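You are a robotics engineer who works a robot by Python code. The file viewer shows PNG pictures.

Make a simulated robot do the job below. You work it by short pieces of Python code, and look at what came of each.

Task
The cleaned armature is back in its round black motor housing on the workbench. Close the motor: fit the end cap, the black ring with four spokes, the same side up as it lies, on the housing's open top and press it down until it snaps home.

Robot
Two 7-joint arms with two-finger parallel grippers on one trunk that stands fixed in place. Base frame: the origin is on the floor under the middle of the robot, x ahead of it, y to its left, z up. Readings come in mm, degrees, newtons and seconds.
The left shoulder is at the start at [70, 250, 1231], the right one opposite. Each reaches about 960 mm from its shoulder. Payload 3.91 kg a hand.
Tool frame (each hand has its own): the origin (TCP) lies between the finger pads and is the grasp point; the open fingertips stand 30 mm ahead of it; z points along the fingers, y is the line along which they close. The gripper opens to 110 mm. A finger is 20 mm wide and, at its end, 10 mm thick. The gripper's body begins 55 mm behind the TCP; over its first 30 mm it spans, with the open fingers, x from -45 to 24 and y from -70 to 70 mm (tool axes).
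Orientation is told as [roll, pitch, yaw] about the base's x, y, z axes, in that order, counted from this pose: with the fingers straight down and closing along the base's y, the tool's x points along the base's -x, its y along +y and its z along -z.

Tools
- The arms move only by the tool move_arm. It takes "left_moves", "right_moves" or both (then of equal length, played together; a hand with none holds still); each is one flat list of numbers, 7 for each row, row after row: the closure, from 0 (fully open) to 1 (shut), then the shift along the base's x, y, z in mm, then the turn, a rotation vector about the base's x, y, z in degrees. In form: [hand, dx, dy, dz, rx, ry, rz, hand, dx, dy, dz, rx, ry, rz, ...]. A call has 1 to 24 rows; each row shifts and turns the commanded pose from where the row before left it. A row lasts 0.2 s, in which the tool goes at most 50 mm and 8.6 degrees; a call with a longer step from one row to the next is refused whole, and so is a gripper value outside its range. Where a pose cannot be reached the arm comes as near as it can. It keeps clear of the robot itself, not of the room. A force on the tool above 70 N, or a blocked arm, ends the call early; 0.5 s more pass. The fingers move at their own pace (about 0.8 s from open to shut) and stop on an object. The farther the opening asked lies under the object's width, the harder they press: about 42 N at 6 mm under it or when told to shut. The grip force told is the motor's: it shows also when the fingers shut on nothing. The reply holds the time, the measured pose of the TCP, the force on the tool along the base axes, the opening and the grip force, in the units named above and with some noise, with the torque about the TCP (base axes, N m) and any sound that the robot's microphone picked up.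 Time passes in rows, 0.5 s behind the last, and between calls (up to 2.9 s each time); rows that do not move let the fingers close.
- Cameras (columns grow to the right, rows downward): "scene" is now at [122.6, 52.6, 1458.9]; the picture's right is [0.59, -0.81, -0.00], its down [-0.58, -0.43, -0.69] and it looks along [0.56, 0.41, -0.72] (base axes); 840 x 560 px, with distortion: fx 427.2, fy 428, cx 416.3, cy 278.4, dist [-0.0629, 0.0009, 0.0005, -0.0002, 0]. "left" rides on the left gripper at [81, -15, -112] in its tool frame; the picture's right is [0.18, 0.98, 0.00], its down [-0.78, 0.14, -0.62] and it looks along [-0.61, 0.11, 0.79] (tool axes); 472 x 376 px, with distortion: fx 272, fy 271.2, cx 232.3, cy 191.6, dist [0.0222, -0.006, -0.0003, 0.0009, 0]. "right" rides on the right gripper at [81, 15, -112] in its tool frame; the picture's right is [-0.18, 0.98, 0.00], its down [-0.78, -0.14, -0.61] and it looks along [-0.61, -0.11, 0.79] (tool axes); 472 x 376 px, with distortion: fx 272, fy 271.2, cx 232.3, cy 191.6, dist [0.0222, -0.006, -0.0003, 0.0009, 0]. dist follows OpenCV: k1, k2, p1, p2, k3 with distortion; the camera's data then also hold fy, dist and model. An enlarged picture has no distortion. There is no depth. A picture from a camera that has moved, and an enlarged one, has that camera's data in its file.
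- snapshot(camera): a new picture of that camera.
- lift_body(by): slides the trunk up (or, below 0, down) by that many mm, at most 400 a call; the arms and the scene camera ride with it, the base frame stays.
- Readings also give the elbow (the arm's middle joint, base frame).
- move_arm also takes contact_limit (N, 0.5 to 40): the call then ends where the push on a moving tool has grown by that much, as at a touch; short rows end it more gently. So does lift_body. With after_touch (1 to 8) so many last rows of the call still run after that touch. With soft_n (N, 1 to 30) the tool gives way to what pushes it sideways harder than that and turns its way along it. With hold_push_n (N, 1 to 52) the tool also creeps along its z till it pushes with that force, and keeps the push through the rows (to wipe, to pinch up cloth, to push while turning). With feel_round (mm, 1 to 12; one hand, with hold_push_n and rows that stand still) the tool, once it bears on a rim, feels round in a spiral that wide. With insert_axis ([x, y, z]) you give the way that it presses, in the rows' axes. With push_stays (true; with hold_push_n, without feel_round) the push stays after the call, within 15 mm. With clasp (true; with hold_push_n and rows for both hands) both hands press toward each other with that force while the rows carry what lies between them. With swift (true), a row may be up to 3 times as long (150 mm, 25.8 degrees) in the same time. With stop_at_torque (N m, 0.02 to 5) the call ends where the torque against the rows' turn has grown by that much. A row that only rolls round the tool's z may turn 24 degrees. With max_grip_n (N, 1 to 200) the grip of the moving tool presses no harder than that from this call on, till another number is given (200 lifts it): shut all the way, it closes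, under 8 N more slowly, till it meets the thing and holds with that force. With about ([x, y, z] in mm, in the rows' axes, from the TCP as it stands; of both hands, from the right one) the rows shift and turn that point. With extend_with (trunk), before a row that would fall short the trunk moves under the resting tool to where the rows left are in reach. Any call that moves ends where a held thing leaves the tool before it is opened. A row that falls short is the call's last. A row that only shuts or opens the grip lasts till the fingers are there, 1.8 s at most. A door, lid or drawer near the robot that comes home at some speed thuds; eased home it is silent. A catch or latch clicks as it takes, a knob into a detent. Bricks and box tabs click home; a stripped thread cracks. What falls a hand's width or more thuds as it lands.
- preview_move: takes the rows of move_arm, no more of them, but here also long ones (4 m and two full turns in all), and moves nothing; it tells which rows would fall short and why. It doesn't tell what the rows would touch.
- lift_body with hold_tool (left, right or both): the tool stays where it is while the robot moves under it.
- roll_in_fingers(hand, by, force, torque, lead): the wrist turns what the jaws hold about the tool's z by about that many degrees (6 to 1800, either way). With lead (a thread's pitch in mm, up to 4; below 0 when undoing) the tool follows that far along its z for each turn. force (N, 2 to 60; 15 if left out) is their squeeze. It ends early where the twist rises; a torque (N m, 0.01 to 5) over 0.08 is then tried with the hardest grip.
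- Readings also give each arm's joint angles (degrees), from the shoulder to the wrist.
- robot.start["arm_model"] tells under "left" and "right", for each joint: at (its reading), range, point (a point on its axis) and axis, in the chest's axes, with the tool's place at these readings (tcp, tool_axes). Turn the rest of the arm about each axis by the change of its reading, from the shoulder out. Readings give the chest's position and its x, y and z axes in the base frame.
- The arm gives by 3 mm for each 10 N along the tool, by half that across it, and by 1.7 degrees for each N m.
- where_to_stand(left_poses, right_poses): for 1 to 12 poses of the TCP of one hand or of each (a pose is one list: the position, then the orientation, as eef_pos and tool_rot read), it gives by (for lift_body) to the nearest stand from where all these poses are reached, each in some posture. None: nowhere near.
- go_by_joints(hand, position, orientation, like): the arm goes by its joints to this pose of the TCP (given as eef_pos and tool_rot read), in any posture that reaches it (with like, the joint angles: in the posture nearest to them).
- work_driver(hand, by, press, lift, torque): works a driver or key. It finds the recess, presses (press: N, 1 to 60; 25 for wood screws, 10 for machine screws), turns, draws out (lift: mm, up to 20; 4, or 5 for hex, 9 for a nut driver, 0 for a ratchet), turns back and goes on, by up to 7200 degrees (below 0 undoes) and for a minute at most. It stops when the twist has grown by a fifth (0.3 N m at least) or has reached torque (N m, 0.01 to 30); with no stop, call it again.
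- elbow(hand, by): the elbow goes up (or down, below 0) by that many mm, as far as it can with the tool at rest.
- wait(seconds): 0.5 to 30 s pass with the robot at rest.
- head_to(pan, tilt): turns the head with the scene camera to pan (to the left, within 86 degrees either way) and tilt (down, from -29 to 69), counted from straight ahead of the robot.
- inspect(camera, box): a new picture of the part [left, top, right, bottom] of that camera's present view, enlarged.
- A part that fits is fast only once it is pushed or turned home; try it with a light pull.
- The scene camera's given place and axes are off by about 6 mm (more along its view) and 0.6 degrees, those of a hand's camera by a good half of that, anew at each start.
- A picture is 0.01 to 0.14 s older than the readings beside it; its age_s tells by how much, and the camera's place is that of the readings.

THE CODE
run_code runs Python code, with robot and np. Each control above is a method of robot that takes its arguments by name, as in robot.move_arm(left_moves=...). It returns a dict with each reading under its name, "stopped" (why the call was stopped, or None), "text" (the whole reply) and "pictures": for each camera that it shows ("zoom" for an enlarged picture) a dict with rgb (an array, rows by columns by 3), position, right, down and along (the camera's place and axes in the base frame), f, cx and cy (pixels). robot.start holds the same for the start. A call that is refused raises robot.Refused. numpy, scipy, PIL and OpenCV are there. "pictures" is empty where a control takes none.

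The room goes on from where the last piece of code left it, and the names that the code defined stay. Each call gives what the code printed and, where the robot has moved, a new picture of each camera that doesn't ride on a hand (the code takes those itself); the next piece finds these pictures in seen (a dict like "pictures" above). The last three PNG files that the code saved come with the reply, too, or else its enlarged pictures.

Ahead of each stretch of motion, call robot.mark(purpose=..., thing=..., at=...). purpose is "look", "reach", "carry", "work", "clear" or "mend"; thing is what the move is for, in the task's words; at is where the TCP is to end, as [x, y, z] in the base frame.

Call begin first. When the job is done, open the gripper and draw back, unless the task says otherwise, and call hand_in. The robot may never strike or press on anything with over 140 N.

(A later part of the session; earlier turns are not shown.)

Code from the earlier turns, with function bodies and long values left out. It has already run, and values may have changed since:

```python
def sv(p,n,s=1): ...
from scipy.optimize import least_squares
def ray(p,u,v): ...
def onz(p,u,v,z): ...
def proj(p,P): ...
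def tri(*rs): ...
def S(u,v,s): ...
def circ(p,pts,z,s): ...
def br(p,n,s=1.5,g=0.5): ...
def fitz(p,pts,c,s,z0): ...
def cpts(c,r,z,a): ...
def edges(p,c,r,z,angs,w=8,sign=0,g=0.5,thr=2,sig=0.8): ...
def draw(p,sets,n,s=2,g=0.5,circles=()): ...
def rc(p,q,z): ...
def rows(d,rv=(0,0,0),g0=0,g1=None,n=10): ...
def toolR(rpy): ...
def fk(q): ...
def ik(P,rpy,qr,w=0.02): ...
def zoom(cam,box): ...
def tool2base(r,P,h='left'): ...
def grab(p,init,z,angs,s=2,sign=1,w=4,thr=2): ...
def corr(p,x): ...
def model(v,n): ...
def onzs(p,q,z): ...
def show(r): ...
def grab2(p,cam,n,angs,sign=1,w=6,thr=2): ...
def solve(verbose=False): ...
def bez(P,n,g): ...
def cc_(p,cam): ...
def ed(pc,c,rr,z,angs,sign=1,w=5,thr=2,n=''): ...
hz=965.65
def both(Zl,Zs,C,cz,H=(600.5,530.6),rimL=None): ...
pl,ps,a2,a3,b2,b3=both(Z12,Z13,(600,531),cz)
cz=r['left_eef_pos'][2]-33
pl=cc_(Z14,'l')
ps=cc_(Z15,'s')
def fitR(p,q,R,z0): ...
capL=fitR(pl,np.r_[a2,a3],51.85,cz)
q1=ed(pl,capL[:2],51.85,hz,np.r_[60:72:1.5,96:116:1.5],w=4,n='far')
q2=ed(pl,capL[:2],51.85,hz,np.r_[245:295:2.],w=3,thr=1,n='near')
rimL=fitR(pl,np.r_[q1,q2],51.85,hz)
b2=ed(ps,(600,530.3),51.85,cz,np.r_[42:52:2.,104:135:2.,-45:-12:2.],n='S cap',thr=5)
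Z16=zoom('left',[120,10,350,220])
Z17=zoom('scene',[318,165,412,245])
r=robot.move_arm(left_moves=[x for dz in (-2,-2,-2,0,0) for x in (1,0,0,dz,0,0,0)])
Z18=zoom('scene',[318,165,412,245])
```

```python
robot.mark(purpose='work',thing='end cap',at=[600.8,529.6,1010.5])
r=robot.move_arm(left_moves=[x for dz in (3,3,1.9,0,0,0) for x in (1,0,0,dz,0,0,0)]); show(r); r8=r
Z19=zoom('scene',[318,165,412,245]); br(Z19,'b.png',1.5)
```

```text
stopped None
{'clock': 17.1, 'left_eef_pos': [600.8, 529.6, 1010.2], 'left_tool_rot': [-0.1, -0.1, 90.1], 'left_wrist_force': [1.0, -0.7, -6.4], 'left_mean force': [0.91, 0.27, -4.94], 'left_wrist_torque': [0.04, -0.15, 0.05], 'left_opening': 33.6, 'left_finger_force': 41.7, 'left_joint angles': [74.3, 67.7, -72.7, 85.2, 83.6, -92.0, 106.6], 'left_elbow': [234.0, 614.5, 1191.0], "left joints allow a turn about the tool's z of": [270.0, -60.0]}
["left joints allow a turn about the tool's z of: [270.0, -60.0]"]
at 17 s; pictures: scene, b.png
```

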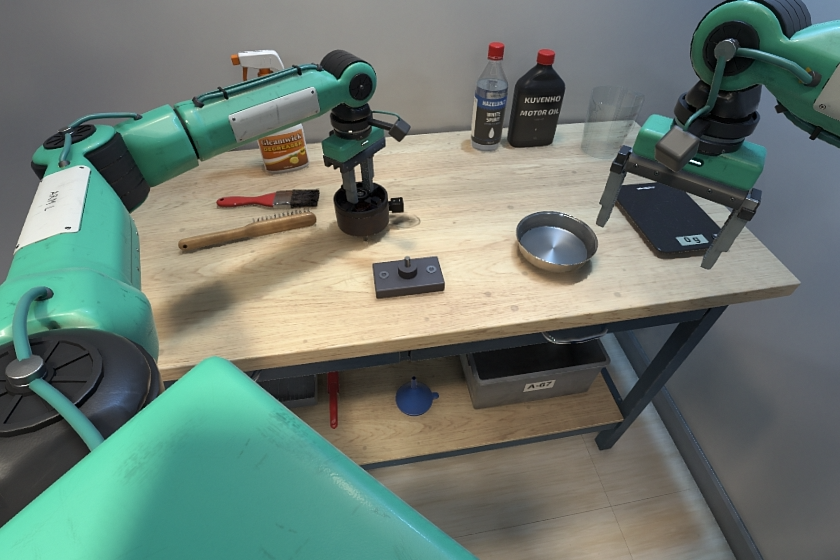

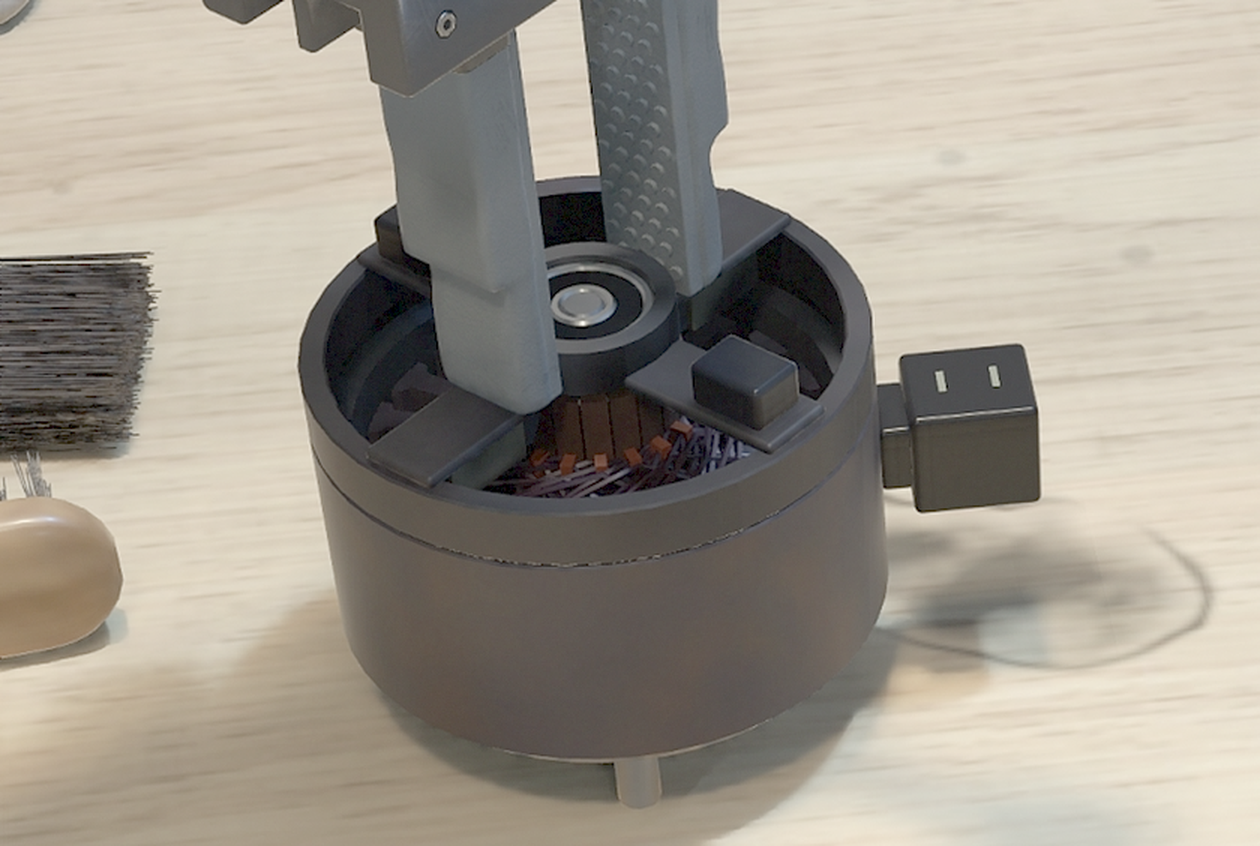

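```python
A=np.array(r8['left_eef_pos']); B=A+[-70,0,130]
mv,Q=bez([A,A+[0,0,70],B+[35,0,-25],B],7,0)
M=np.array(mv).reshape(-1,7); M[:,0]=[0.45,0.3,0.15,0,0,0,0]
mv=[0.55,0,0,0,0,0,0]+M.ravel().tolist()
pv=robot.preview_move(left_moves=mv)['text']; print(pv)
if 'every row' in pv:
    robot.mark(purpose='clear',thing='end cap',at=B.round(1).tolist())
    r=robot.move_arm(left_moves=mv); show(r)
    br(zoom('scene',[318,165,412,245]),'b.png',1.5)
    sv(robot.snapshot(camera='left')['pictures']['left'],'a.png',2)
```

```text
every row is in reach
stopped None
{'clock': 20.2, 'left_eef_pos': [530.6, 528.8, 1142.8], 'left_tool_rot': [-0.1, 0.1, 90.1], 'left_wrist_force': [-0.4, 0.8, 0.2], 'left_wrist_torque': [0.0, 0.03, -0.03], 'left_opening': 109.6, 'left_finger_force': 0.0, 'left_joint angles': [82.2, 75.4, -65.0, 96.6, 89.9, -107.2, 110.8], 'left_elbow': [190.1, 636.4, 1224.5], "left joints allow a turn about the tool's z of": [280.0, -60.0]}
["left joints allow a turn about the tool's z of: [280.0, -60.0]"]
at 20 s; pictures: scene, b.png, a.png
```

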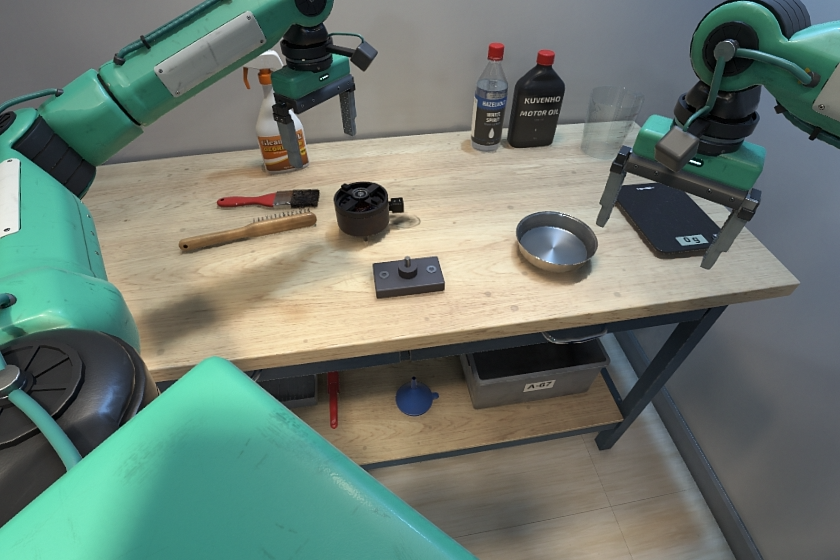

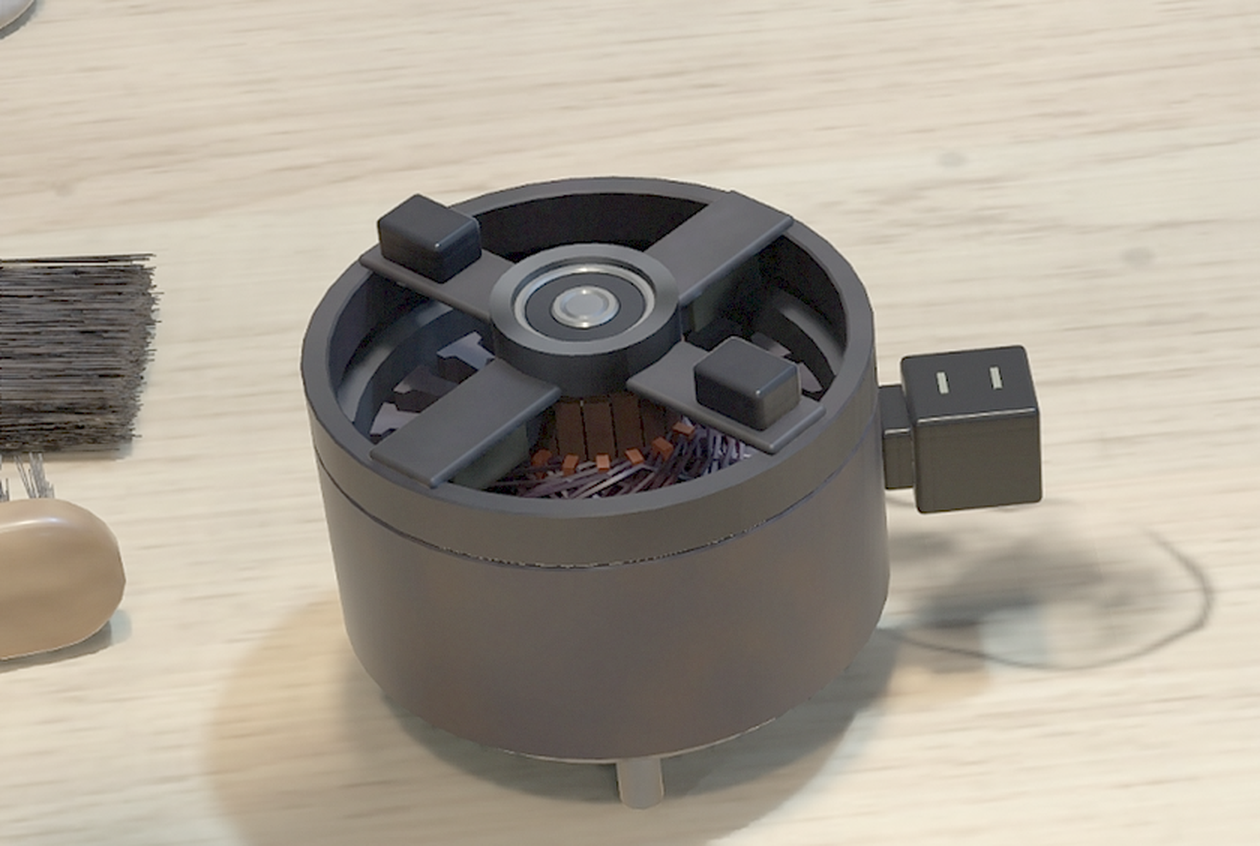

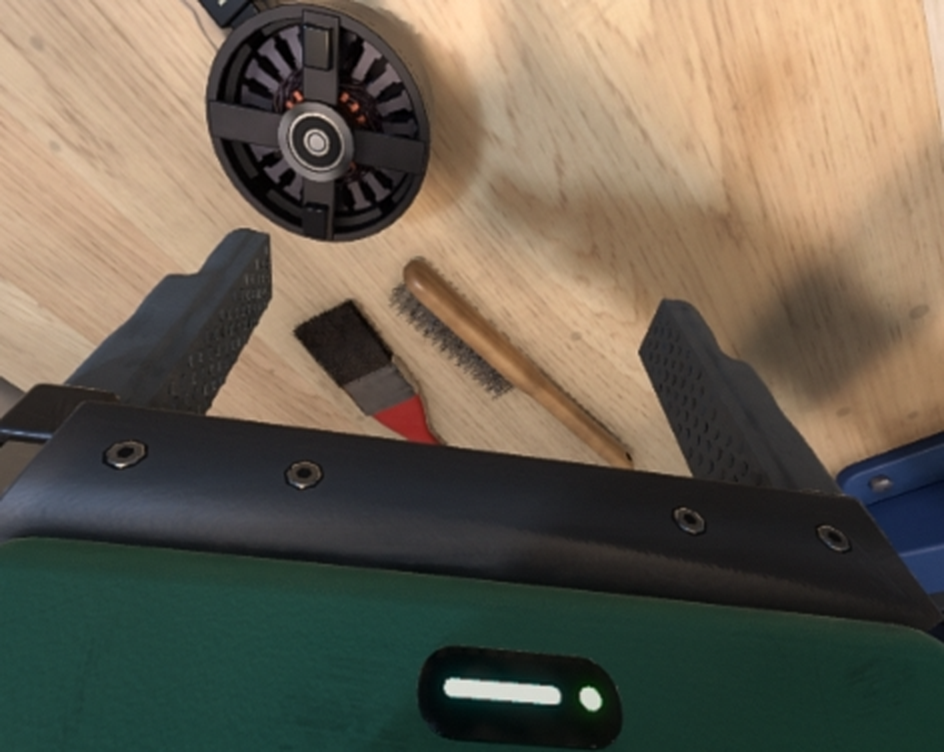

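Request:
hand_in()

```text
Handed in.
```

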